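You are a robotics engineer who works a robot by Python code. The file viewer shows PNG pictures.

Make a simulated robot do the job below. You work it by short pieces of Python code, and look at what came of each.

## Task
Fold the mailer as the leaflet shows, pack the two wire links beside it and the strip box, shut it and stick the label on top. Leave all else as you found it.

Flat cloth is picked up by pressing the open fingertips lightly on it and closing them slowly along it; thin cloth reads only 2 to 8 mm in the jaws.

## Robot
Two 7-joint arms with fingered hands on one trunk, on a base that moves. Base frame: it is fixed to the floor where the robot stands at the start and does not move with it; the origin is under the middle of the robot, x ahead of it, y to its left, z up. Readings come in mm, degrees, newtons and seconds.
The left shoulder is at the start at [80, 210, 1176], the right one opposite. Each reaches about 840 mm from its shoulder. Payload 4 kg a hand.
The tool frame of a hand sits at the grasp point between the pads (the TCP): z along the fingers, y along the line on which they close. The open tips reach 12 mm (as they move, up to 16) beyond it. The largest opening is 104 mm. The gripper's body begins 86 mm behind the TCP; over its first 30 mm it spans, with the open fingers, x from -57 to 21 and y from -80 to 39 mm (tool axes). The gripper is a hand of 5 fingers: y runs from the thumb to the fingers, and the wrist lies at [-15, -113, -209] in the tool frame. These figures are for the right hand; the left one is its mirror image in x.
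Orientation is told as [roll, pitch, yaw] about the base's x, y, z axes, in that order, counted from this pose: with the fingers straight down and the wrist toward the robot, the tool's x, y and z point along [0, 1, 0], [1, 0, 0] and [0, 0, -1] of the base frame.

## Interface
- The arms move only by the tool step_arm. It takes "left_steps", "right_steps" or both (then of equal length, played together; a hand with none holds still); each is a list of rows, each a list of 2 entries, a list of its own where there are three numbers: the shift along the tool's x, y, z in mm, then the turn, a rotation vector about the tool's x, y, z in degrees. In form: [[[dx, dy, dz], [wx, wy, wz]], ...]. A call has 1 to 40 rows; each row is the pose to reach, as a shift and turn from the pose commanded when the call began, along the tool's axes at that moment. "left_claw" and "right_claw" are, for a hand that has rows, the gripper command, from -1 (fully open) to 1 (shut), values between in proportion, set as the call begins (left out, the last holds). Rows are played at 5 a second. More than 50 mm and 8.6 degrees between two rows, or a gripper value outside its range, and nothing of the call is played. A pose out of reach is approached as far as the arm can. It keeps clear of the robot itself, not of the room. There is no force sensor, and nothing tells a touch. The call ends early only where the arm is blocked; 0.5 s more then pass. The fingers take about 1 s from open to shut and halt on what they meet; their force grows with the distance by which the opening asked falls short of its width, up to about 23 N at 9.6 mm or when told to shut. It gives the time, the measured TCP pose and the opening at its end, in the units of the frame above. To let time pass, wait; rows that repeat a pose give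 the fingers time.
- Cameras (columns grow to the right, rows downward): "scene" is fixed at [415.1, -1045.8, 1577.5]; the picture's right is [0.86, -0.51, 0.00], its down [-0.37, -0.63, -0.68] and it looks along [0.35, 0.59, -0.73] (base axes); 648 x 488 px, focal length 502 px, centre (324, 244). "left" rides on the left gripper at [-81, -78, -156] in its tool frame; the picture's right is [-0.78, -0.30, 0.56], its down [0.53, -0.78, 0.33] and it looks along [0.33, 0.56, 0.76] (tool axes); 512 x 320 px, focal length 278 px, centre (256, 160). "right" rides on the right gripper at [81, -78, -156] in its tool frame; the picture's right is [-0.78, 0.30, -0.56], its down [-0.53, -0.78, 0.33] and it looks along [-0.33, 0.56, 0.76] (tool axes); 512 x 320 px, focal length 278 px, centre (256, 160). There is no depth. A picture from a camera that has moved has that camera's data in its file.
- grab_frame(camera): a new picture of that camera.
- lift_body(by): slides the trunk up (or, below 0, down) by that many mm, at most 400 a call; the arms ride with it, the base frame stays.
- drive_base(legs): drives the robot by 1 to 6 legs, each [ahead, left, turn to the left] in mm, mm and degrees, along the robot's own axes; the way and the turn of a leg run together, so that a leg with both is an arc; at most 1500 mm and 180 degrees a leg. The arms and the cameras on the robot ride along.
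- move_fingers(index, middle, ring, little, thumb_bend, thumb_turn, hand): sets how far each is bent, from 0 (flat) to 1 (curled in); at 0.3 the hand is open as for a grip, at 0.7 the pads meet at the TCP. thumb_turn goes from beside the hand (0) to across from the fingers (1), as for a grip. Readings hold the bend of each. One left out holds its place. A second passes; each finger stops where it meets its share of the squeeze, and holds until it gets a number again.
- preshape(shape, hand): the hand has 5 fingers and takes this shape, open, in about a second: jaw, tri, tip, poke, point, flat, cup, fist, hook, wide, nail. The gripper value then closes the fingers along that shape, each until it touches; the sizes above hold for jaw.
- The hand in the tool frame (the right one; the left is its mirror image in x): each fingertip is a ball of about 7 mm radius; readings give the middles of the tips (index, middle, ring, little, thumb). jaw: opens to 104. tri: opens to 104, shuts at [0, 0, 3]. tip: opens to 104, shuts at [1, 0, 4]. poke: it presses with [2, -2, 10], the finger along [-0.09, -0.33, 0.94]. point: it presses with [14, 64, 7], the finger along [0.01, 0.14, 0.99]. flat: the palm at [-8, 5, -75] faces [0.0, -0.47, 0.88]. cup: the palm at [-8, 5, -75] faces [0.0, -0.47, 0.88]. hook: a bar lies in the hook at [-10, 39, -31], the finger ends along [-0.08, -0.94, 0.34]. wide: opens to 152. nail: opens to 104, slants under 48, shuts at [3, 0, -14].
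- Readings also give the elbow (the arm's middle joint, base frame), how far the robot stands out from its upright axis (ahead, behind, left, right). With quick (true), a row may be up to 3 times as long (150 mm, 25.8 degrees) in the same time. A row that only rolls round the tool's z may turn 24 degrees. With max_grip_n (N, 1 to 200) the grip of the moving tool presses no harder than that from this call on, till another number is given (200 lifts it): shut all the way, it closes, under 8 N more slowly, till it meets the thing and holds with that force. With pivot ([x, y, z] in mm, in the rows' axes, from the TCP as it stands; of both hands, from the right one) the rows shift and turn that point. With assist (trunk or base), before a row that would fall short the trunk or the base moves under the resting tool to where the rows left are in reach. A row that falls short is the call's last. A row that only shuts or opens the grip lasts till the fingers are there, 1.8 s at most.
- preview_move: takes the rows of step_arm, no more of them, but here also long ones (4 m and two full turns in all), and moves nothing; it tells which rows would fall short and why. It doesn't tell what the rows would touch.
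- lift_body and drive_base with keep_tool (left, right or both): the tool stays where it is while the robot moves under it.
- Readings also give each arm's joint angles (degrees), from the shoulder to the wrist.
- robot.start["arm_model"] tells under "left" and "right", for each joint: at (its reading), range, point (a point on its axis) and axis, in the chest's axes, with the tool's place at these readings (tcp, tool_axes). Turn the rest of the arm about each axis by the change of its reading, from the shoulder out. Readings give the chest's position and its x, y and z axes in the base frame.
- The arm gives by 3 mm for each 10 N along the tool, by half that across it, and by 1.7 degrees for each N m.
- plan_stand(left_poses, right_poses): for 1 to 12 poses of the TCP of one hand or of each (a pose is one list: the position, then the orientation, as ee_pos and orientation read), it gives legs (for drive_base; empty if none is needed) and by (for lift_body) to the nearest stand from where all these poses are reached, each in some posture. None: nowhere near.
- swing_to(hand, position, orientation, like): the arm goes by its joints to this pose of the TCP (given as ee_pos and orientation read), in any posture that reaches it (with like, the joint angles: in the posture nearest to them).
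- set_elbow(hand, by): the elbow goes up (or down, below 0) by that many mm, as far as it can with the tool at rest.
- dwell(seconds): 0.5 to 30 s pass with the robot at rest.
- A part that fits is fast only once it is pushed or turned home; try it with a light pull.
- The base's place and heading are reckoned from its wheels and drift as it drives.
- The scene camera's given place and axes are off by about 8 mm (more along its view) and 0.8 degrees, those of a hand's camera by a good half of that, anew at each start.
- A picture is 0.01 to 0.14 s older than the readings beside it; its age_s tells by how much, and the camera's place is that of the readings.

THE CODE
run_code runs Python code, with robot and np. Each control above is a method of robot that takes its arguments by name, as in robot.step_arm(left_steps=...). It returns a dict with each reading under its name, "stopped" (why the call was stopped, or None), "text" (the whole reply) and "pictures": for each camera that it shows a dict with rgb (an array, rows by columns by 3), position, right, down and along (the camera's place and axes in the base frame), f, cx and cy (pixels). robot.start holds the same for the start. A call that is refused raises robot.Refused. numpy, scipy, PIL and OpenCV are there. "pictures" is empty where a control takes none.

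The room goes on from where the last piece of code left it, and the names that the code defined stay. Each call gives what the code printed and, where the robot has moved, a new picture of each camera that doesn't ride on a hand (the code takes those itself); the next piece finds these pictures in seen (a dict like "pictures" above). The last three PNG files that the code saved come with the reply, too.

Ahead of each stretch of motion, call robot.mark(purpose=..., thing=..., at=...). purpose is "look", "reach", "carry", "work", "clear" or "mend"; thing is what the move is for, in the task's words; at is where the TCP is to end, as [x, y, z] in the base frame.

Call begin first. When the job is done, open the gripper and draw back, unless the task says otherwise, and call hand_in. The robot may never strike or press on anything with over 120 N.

Request:
begin()

```text
The code runs in /workdir/runs/start0.
clock: 0.0
left_ee_pos: [417.0, 93.8, 956.1]
left_orientation: [0.0, 0.1, 0.0]
left_finger_gap: 103.5
left_shape: jaw
left_bend: [0.3, 0.3, 0.3, 0.3, 0.3, 0.97]
left_fingertips: [[-5.3, 57.0, 2.9], [11.1, 58.9, 3.7], [28.0, 60.1, -0.1], [42.8, 57.0, -18.5], [0.1, -58.9, 1.8]]
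left_joint angles: [-19.3, 25.6, -5.8, 124.6, -13.7, -115.3, 15.5]
left_elbow: [186.8, 175.1, 896.5]
right_ee_pos: [428.1, -371.1, 996.7]
right_orientation: [0.2, 0.1, 0.0]
right_finger_gap: 103.6
right_shape: jaw
right_bend: [0.3, 0.3, 0.3, 0.3, 0.3, 0.97]
right_fingertips: [[6.2, 57.6, 3.2], [-11.2, 59.0, 3.9], [-27.5, 58.9, -0.2], [-43.8, 56.4, -18.9], [0.2, -59.1, 2.1]]
right_joint angles: [51.3, 40.5, -17.1, 114.1, 34.9, -115.1, -9.1]
right_elbow: [187.9, -357.2, 938.5]
trunk travel left (down, up): [-551.0, 289.0]
robot x, y, heading: [-0.9, 2.2, 0.2]
stands out: [504.0, 270.0, 291.0, 433.0]
chest position: [2.8, -0.6, 1177.1]
chest axes: [[1.0, 0.0, -0.0021], [0.0, 1.0, 0.0009], [0.0021, -0.0009, 1.0]]
at 0 s; pictures: scene
```

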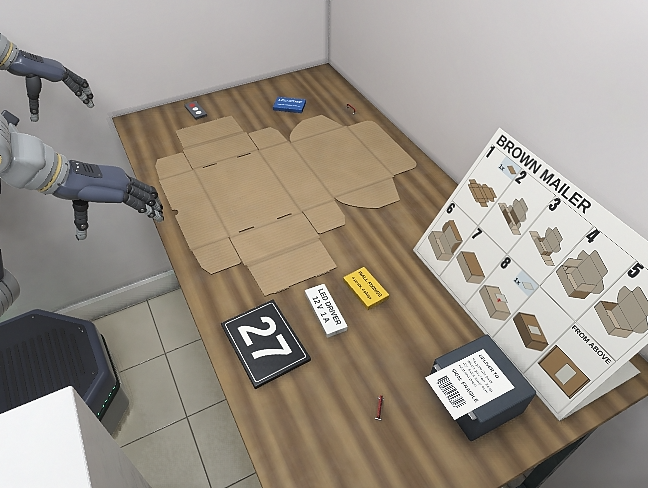

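```python
from PIL import Image
import cv2, os
print(robot.start.keys())
print(robot.start['arm_model'])
P={}
for c in ['scene','left','right']:
    r=robot.grab_frame(camera=c)
    P[c]=r['pictures'][c]
    print(c,{k:v for k,v in P[c].items() if k!='rgb'})
def save(img,name,s=1,box=None):
    im=Image.fromarray(np.asarray(img).astype(np.uint8))
    if box: im=im.crop(box)
    im=im.resize((int(im.width*s),int(im.height*s)),Image.LANCZOS)
    im.save(name)
save(P['scene']['rgb'],'a.png',4,(400,110,648,430))
save(P['left']['rgb'],'b.png',2)
save(P['right']['rgb'],'c.png',2)
```

```text
dict_keys(['stopped', 'text', 'clock', 'left_ee_pos', 'left_orientation', 'left_finger_gap', 'left_shape', 'left_bend', 'left_fingertips', 'left_joint angles', 'left_elbow', 'right_ee_pos', 'right_orientation', 'right_finger_gap', 'right_shape', 'right_bend', 'right_fingertips', 'right_joint angles', 'right_elbow', 'trunk travel left (down, up)', 'robot x, y, heading', 'stands out', 'chest position', 'chest axes', 'pictures', 'arm_model'])
{'left': {'at': [-19.25, 25.65, -5.83, 124.55, -13.74, -115.29, 15.5], 'range': [[-107.0, 107.0], [-66.0, 124.0], [-147.0, 147.0], [2.0, 147.0], [-164.0, 164.0], [-115.0, 115.0], [-172.0, 172.0]], 'point': [[77.4, 211.1, 70.1], [77.6, 211.1, 0.1], [114.5, 198.1, -81.0], [184.5, 175.8, -278.7], [210.4, 159.5, -185.6], [299.3, 110.4, -8.7], [341.6, 110.3, -64.5]], 'axis': [[-0.0021, 0.0009, 1.0], [-0.3297, -0.9441, 0.0002], [-0.4105, 0.1435, 0.9005], [-0.4144, -0.909, -0.044], [-0.4362, 0.2408, -0.867], [-0.2129, -0.9638, -0.1606], [-0.6042, 0.0007, 0.7968]], 'slides': [False, False, False, False, False, False, False], 'tcp': [413.4, 95.2, -217.6], 'tool_axes': [[-0.0001, 1.0, -0.0009], [1.0, 0.0001, 0.003], [0.003, -0.0009, -1.0]]}, 'right': {'at': [51.3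, 40.55, -17.06, 114.12, 34.88, -115.14, -9.07], 'range': [[-107.0, 107.0], [-66.0, 124.0], [-147.0, 147.0], [2.0, 147.0], [-164.0, 164.0], [-115.0, 115.0], [-172.0, 172.0]], 'point': [[77.4, -208.9, 70.4], [77.6, -208.9, 0.4], [114.3, -254.7, -67.8], [186.3, -353.7, -239.6], [217.1, -354.9, -146.5], [310.0, -383.9, 32.8], [352.3, -383.9, -23.0]], 'axis': [[0.0021, -0.0009, -1.0], [-0.7804, -0.6253, -0.0011], [0.408, -0.508, -0.7586], [-0.6071, -0.7716, 0.1902], [0.4556, -0.1419, 0.8788], [-0.1257, -0.9876, -0.0943], [0.6042, -0.0008, -0.7968]], 'slides': [False, False, False, False, False, False, False], 'tcp': [424.1, -369.1, -176.1], 'tool_axes': [[0.0001, 1.0, -0.0009], [1.0, -0.0001, 0.003], [0.003, -0.0009, -1.0]]}}
scene {'position': array([  415.1, -1045.8,  1577.5]), 'right': array([ 0.8602, -0.5099,  0.    ]), 'down': array([-0.372 , -0.6276, -0.6839]), 'along': array([ 0.3487,  0.5883, -0.7296]), 'f': 501.6, 'cx': 324.0, 'cy': 244.0, 'age_s': 0.032}
left {'position': array([ 340.1,   11. , 1113.1]), 'right': array([-0.2961, -0.7758, -0.5571]), 'down': array([-0.7775,  0.5346, -0.3312]), 'along': array([ 0.5548,  0.3351, -0.7615]), 'f': 278.3, 'cx': 256.0, 'cy': 160.0, 'age_s': 0.028}
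right {'position': array([ 350.2, -290.4, 1153.1]), 'right': array([ 0.2965, -0.7775,  0.5545]), 'down': array([-0.7779, -0.5335, -0.3322]), 'along': array([ 0.5542, -0.3329, -0.763 ]), 'f': 278.3, 'cx': 256.0, 'cy': 160.0, 'age_s': 0.039}
at 0 s; pictures: a.png, b.png, c.png
```

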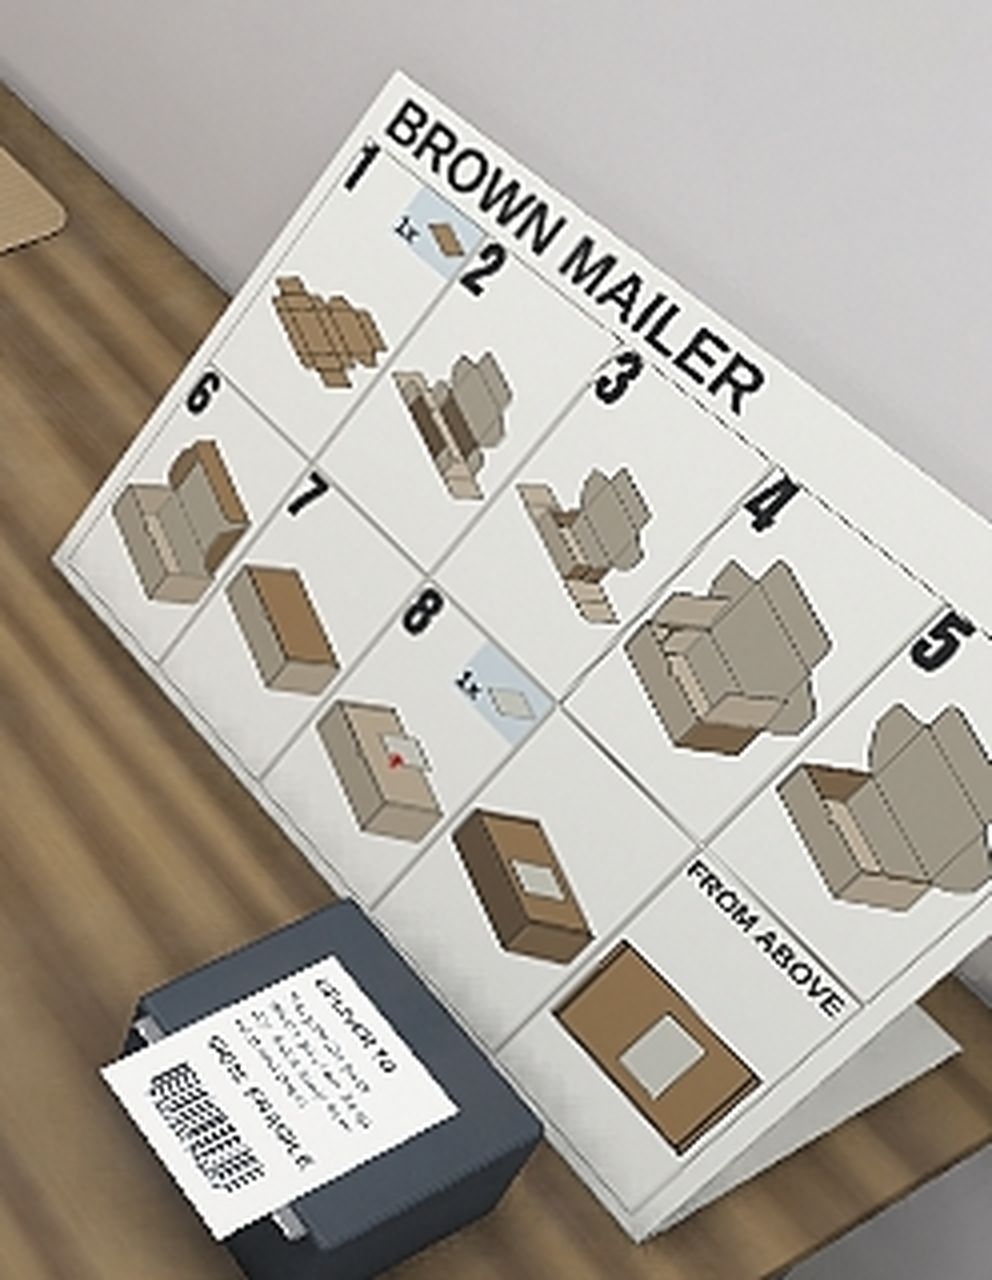

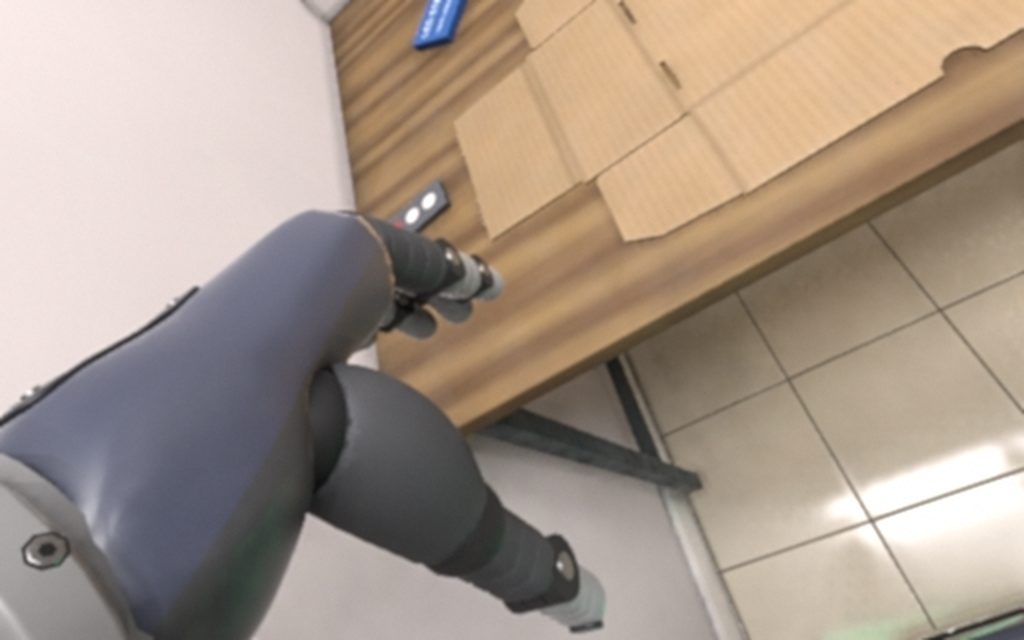

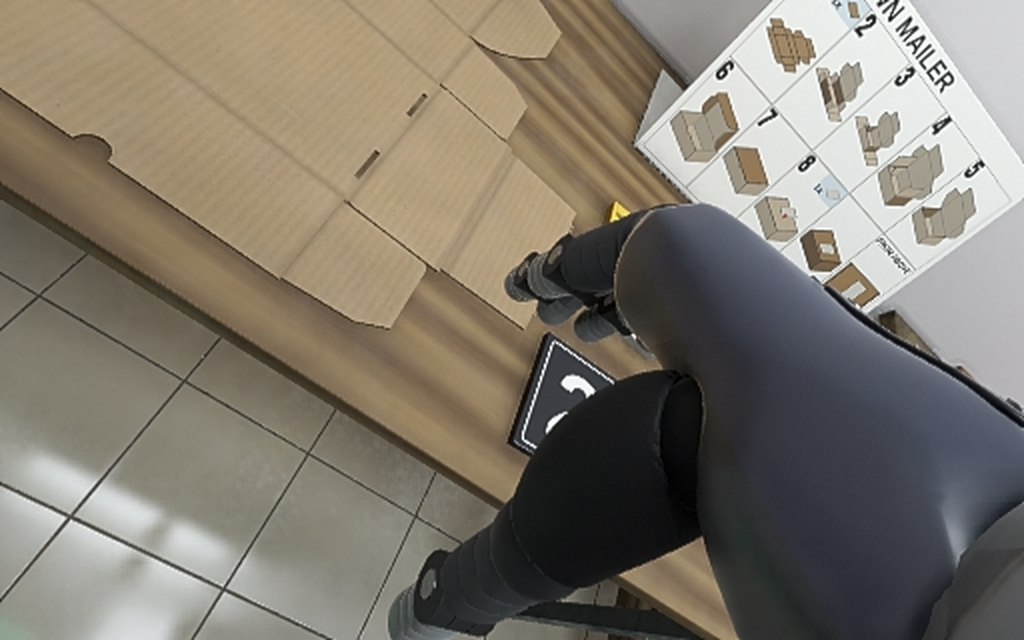

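```python
def avg(c,n=6):
    ims=[]
    for i in range(n):
        p=robot.grab_frame(camera=c)['pictures'][c]
        ims.append(p['rgb'].astype(float))
    p=dict(p); p['rgb']=np.mean(ims,0).round().astype(np.uint8)
    return p
S0=avg('scene',8); L0=avg('left',4); R0=avg('right',4)
save(S0['rgb'],'a.png',4,(140,90,430,310))
# leaflet rectify
src=np.float32([[400+397/4,110+70/4],[400+52/4,110+558/4],[400+638/4,110+1243/4],[400+ 1000/4,110+ 897/4]])
save(S0['rgb'],'b.png',5,(210,250,440,440))
save(S0['rgb'],'c.png',6,(170,80,380,140))
```

```text
at 0 s; pictures: a.png, b.png, c.png
```

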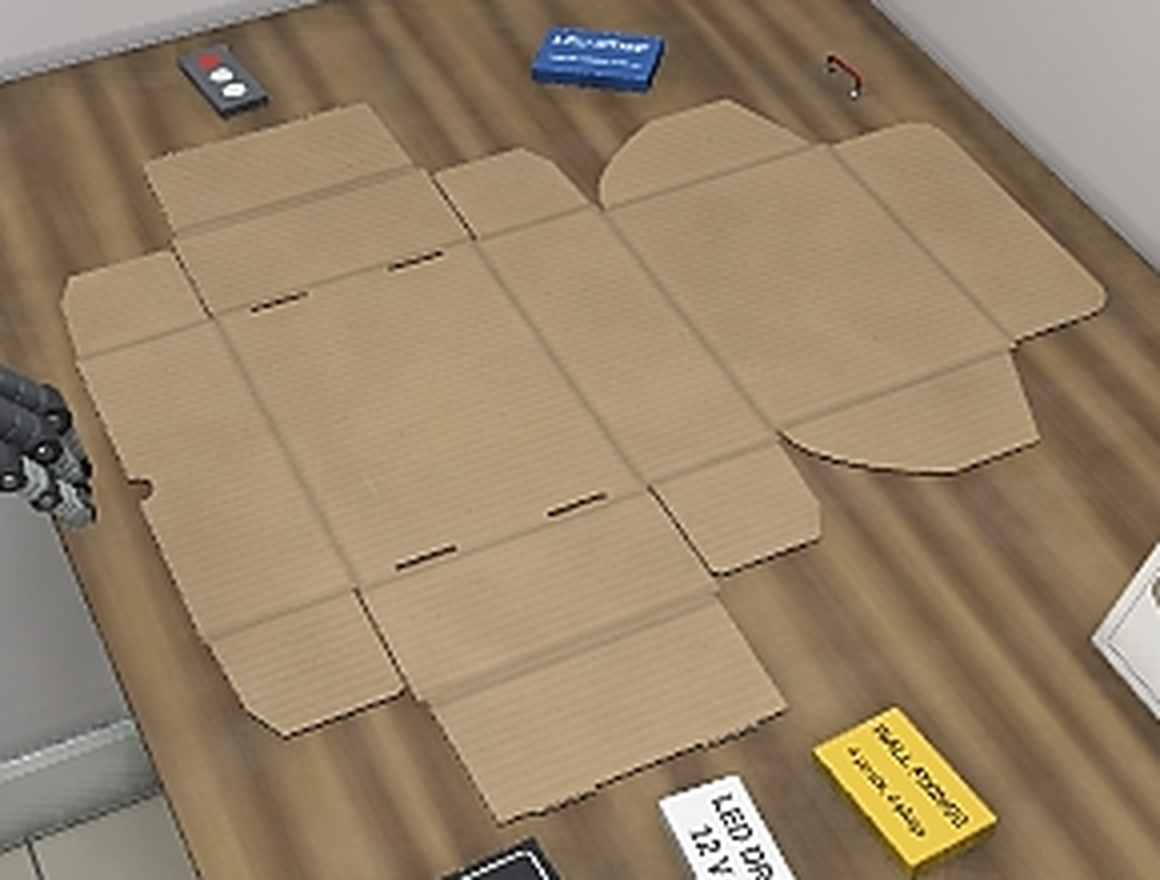

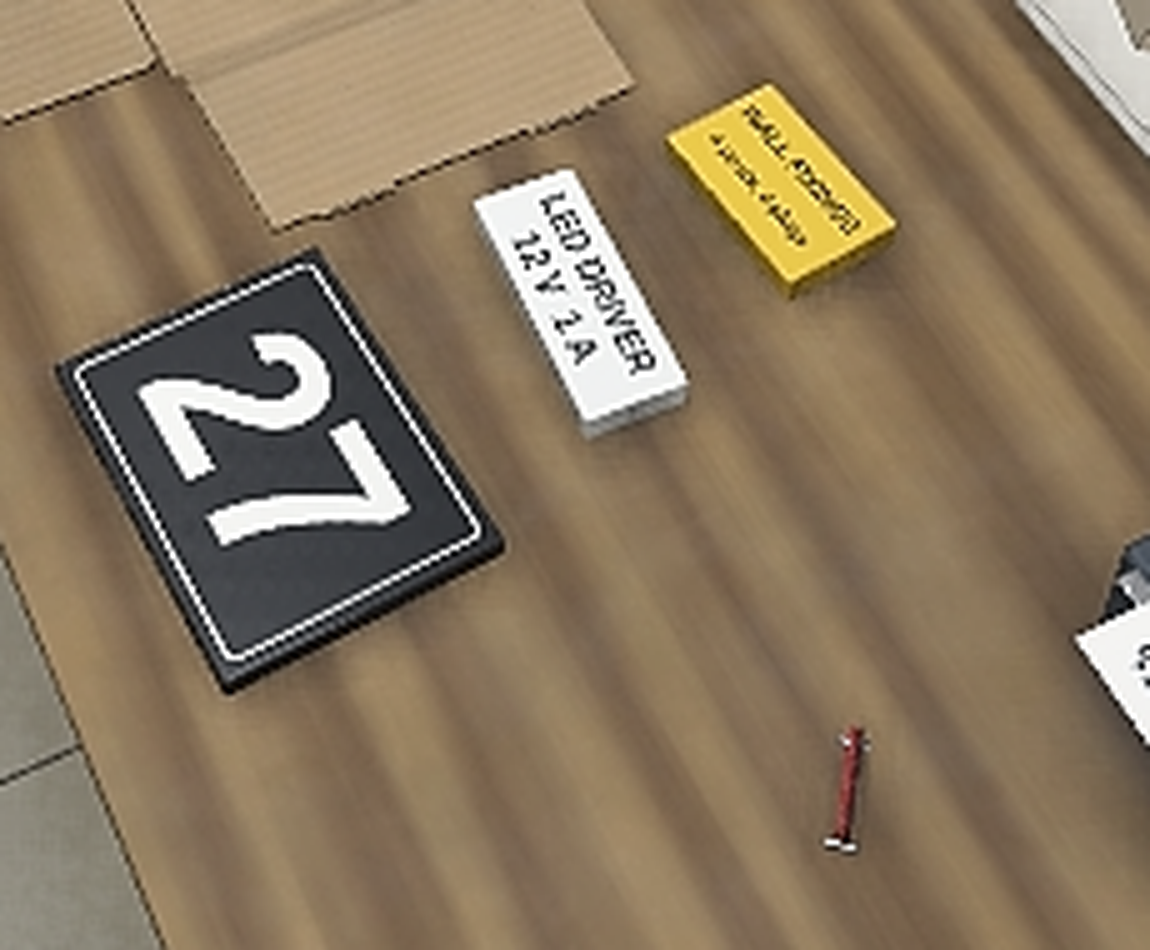

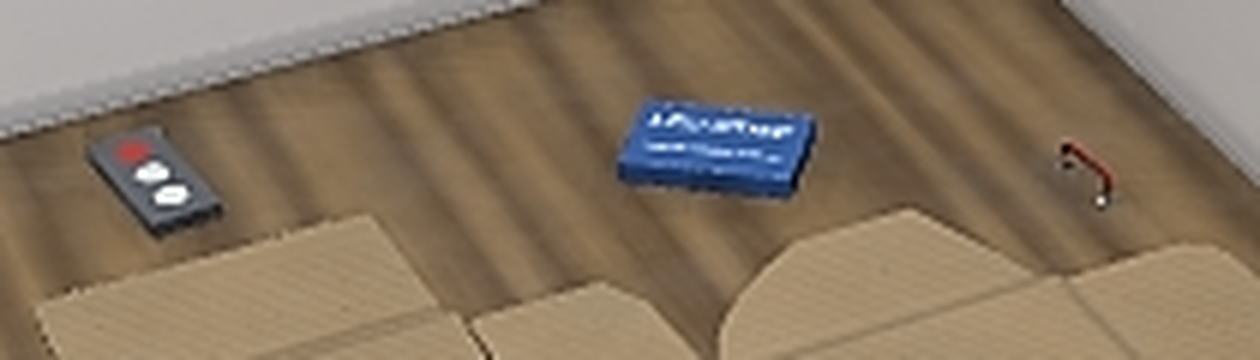

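```python
def ray(p,u,v):
    d=np.array(p['along'])+np.array(p['right'])*(u-p['cx'])/p['f']+np.array(p['down'])*(v-p['cy'])/p['f']
    return np.array(p['position'],float),d/np.linalg.norm(d)
def tri(*obs):
    A=np.zeros((3,3));b=np.zeros(3);rs=[]
    for p,u,v in obs:
        o,d=ray(p,u,v);M=np.eye(3)-np.outer(d,d);A+=M;b+=M@o;rs.append((o,M))
    x=np.linalg.solve(A,b)
    return x.round(1),[round(float(np.linalg.norm(M@(x-o))),1) for o,M in rs]
def onz(p,u,v,z):
    o,d=ray(p,u,v);return o+d*(z-o[2])/d[2]
def proj(p,X):
    X=np.asarray(X,float)-np.array(p['position'])
    z=X@np.array(p['along'])
    return np.stack([p['cx']+p['f']*(X@np.array(p['right']))/z,p['cy']+p['f']*(X@np.array(p['down']))/z],-1)
def s4(x,y): return (S0,140+x/4,90+y/4)
def l2(x,y): return (L0,x/2,y/2)
def r2(x,y): return (R0,x/2,y/2)
print('slotR1',tri(s4(426,557),r2(368,164)))
print('slotR2',tri(s4(576,505),r2(417,104)))
print('corner',tri(s4(287,737),r2(388,328)))
print('corner',tri(s4(356,588),r2(346,201)))
print('corner',tri(s4(503,823),r2(526,328)))
print('corner',tri(s4(1039,440),r2(561,33)))
print('slotL1',tri(s4(279,302),l2(670,74)))
print('slotL2',tri(s4(415,261),l2(627,12)))
print('cornerL',tri(s4(144,163),l2(492,239)))
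print('cornerL',tri(s4(364,103),l2(455,123)))
print('cornerL',tri(s4(69,278),l2(626,241)))
print('notch',tri(r2(111,163),l2(988,49)), tri(r2(72,137),l2(943,73)))
save(L0['rgb'],'b.png',4,(200,0,512,170))
save(R0['rgb'],'c.png',4,(0,0,320,190))
save(R0['rgb'],'a.png',6,(310,0,512,170))
```

```text
slotR1 (array([ 666.9, -281.7,  785.1]), [1.6, 1.6])
slotR2 (array([ 758.7, -286.5,  784.9]), [1.1, 1.1])
corner (array([ 551.6, -359.9,  780.5]), [1.9, 1.9])
corner (array([ 623.6, -284.1,  785.1]), [1.8, 1.8])
corner (array([ 622.9, -467.5,  782.1]), [1.5, 1.5])
corner (array([1019.7, -375.9,  783.9]), [1.2, 1.2])
slotL1 (array([678.6, -38.6, 794.3]), [2.1, 2.1])
slotL2 (array([769.1, -44.1, 794.2]), [2.6, 2.6])
cornerL (array([654.8, 143.6, 796.8]), [3.9, 3.9])
cornerL (array([812.1, 135.7, 795.7]), [4.3, 4.3])
cornerL (array([573. ,  50. , 796.5]), [1.7, 1.7])
notch (array([ 539.9, -163.1,  794.2]), [1.4, 1.4]) (array([ 540.2, -140.7,  797. ]), [2.1, 2.1])
at 0 s; pictures: b.png, c.png, a.png
```

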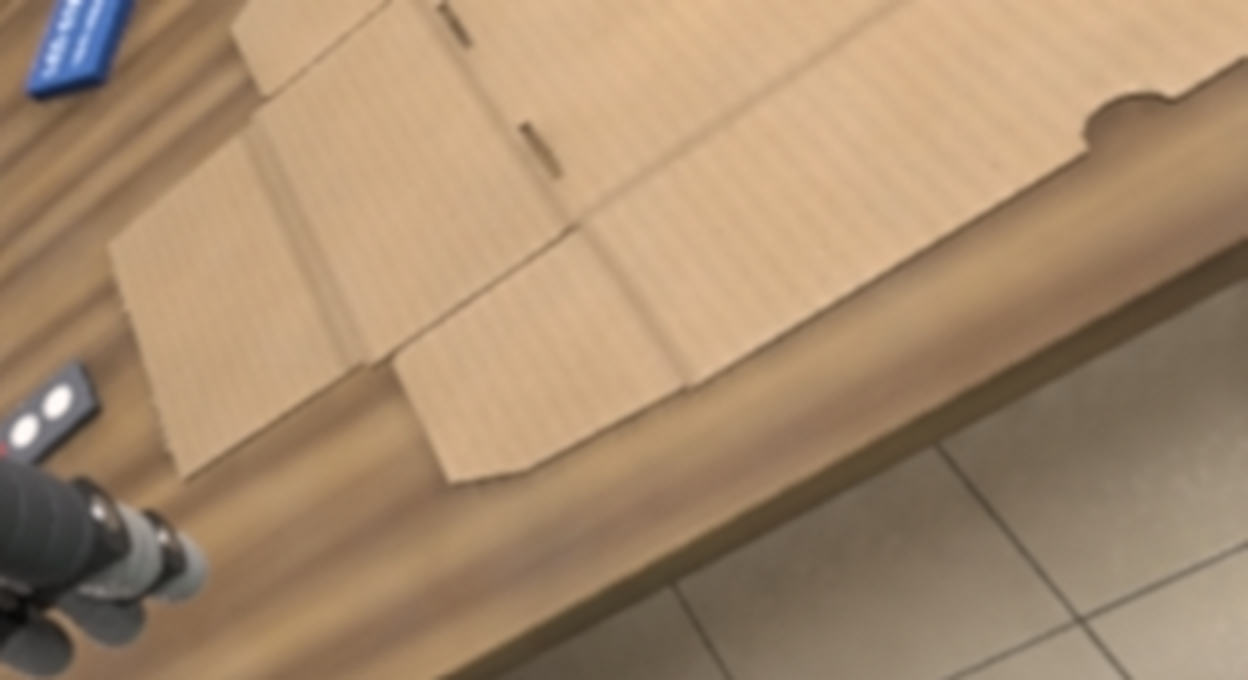

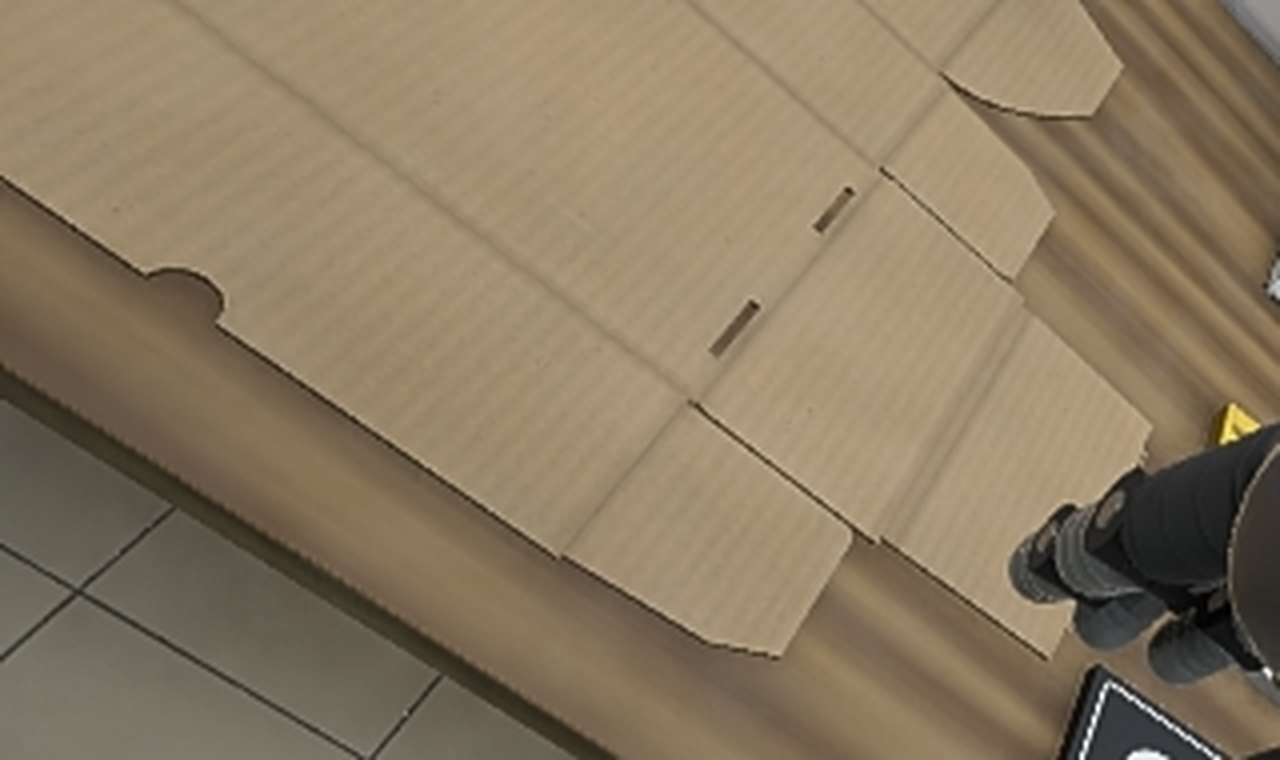

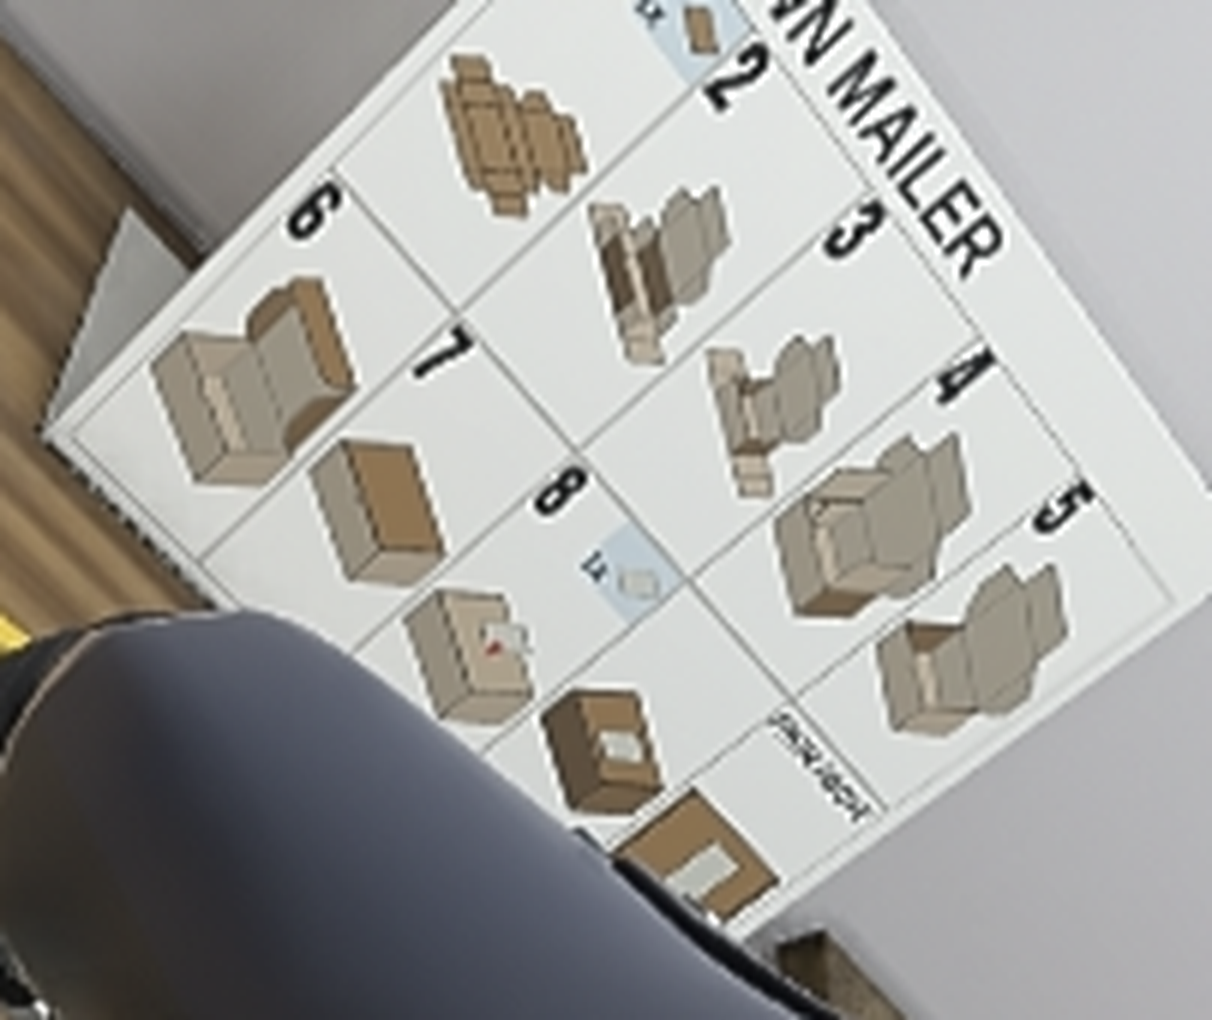

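```python
# leaflet grid points in scene (4x crop at 400,110)
def q(x,y): return [400+x/4-0.5,110+y/4-0.5]
src=np.float32([q(370,143),q(68,560),q(637,1213),q(698,848),q(772,468)])
dst=np.float32([[0,0],[0,2],[5,2],[4,1],[3,0]])
src=np.float32([q(370,143),q(68,560),q(637,1213),q(698,848),q(772,468),q(430,580),q(560,703)])
dst=np.float32([[0,0],[0,2],[5,2],[4,1],[3,0],[2,1],[3,1]])
H,_=cv2.findHomography(dst*np.float32([300,450])+20,src)
im=cv2.warpPerspective(S0['rgb'],H,(1540,940),flags=cv2.INTER_CUBIC|cv2.WARP_INVERSE_MAP)
Image.fromarray(im).save('a.png')
def topdown(p,z,x0,x1,y0,y1,s=1.5):
    # picture up = +x, picture left = +y
    xs=x1-np.arange(int((x1-x0)*s))/s; ys=y1-np.arange(int((y1-y0)*s))/s
    X,Y=np.meshgrid(xs,ys,indexing='ij')
    P_=np.stack([X,Y,np.full_like(X,z)],-1)
    uv=proj(p,P_).astype(np.float32)-0.5
    im=cv2.remap(p['rgb'],uv[...,0],uv[...,1],cv2.INTER_CUBIC)
    return im
def grid(im,x0,x1,y0,y1,s,st=50):
    im=im.copy()
    for x in range(int(np.ceil(x0/st)*st),int(x1),st):
        r=int((x1-x)*s); cv2.line(im,(0,r),(12,r),(255,255,0),1); cv2.putText(im,str(x),(14,r+4),0,0.4,(255,255,0),1)
        for y in range(int(np.ceil(y0/st)*st),int(y1),st):
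            c=int((y1-y)*s); cv2.circle(im,(c,r),1,(0,255,255),-1)
    for y in range(int(np.ceil(y0/st)*st),int(y1),st):
        c=int((y1-y)*s); cv2.line(im,(c,0),(c,12),(255,255,0),1); cv2.putText(im,str(y),(c-14,24),0,0.4,(255,255,0),1)
    return im
b=(450,1300,-1100,400)
Image.fromarray(grid(topdown(S0,790,*b,1),*b,1,100)).save('b.png')
b=(480,1000,-550,250)
im=np.concatenate([topdown(L0,792,*b,1.2),topdown(R0,792,*b,1.2)],0)
Image.fromarray(im).save('c.png')
```

```text
at 0 s; pictures: a.png, b.png, c.png
```

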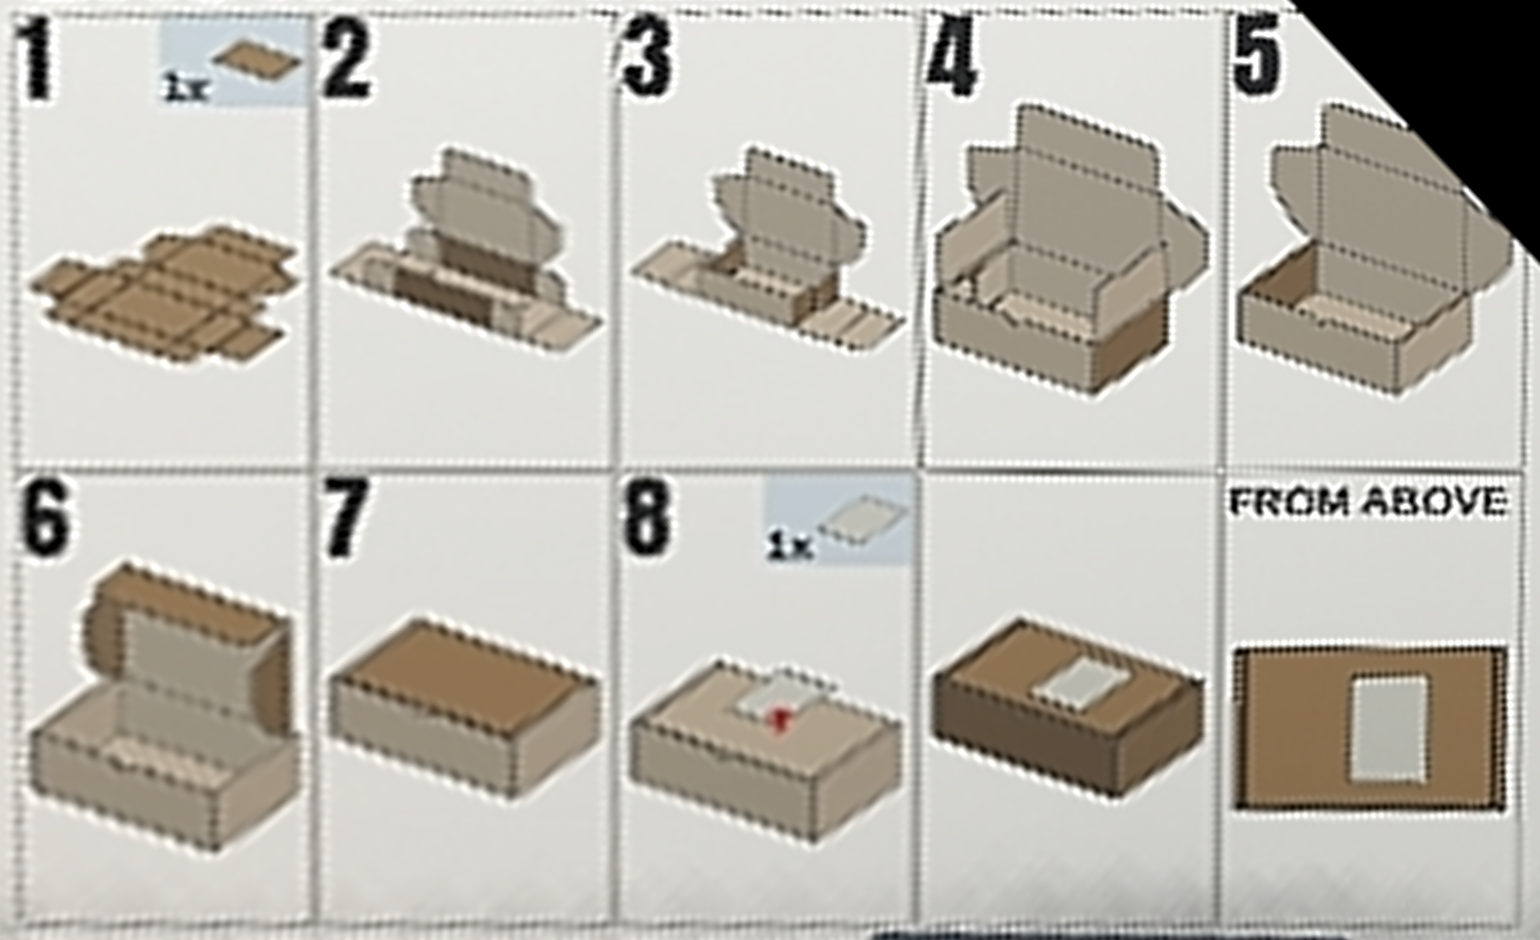

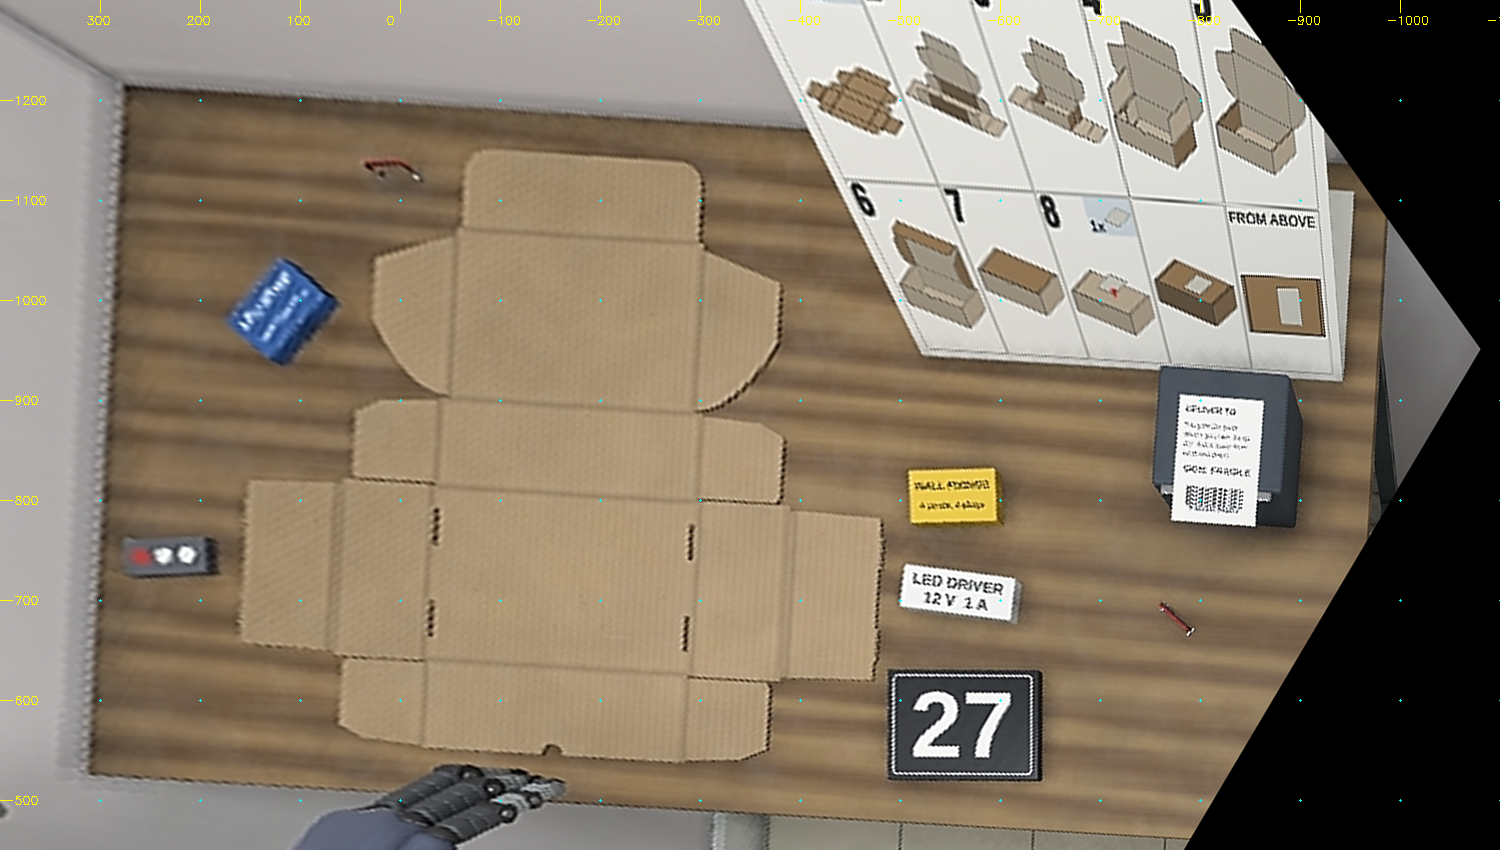

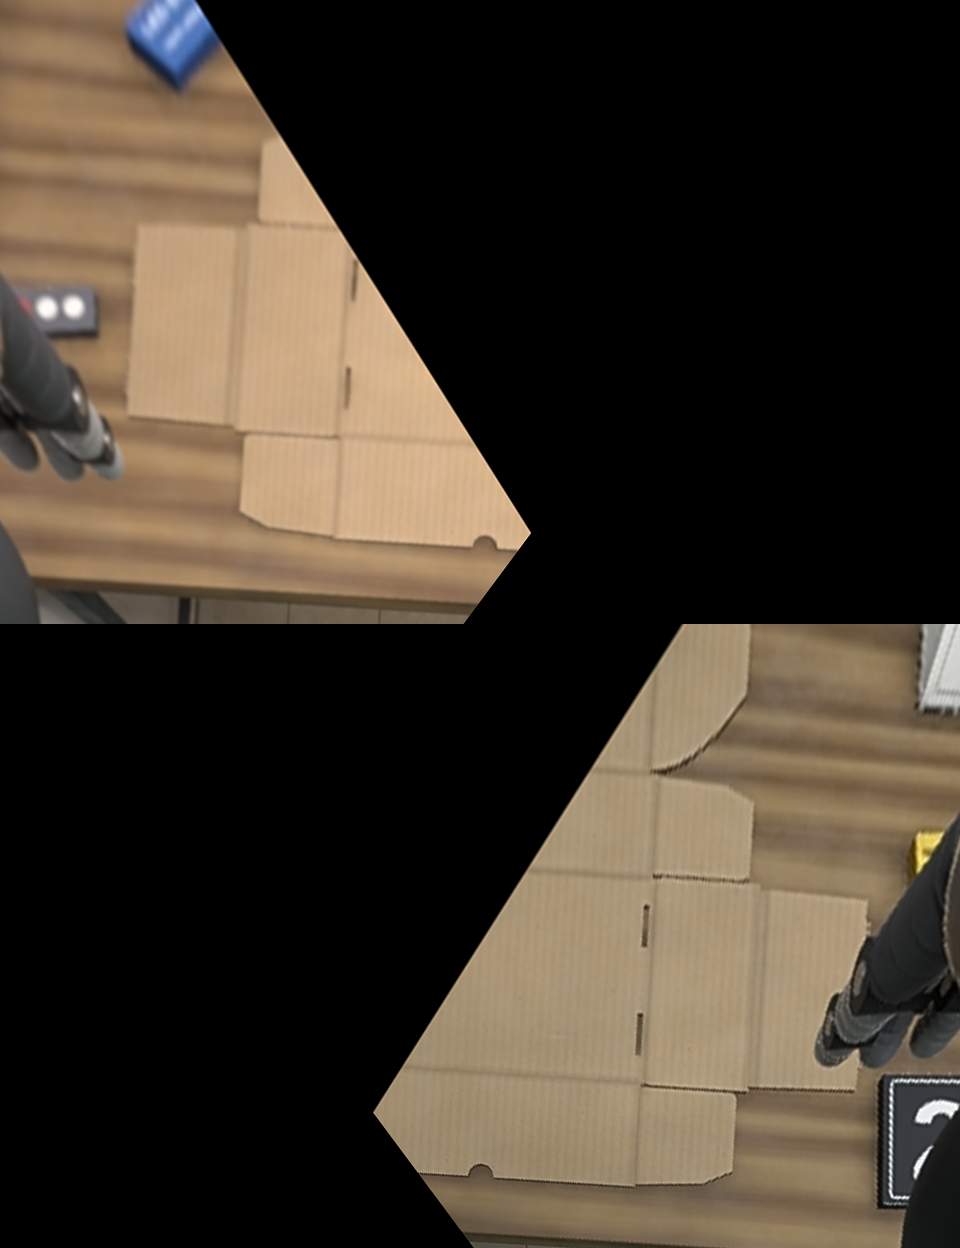

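```python
im=S0['rgb'].astype(float)
save(S0['rgb'],'a.png',4,(0,260,280,488))
save(S0['rgb'],'b.png',5,(0,20,200,270))
save(L0['rgb'],'c.png',5,(130,90,330,320))
```

```text
at 0 s; pictures: a.png, b.png, c.png
```

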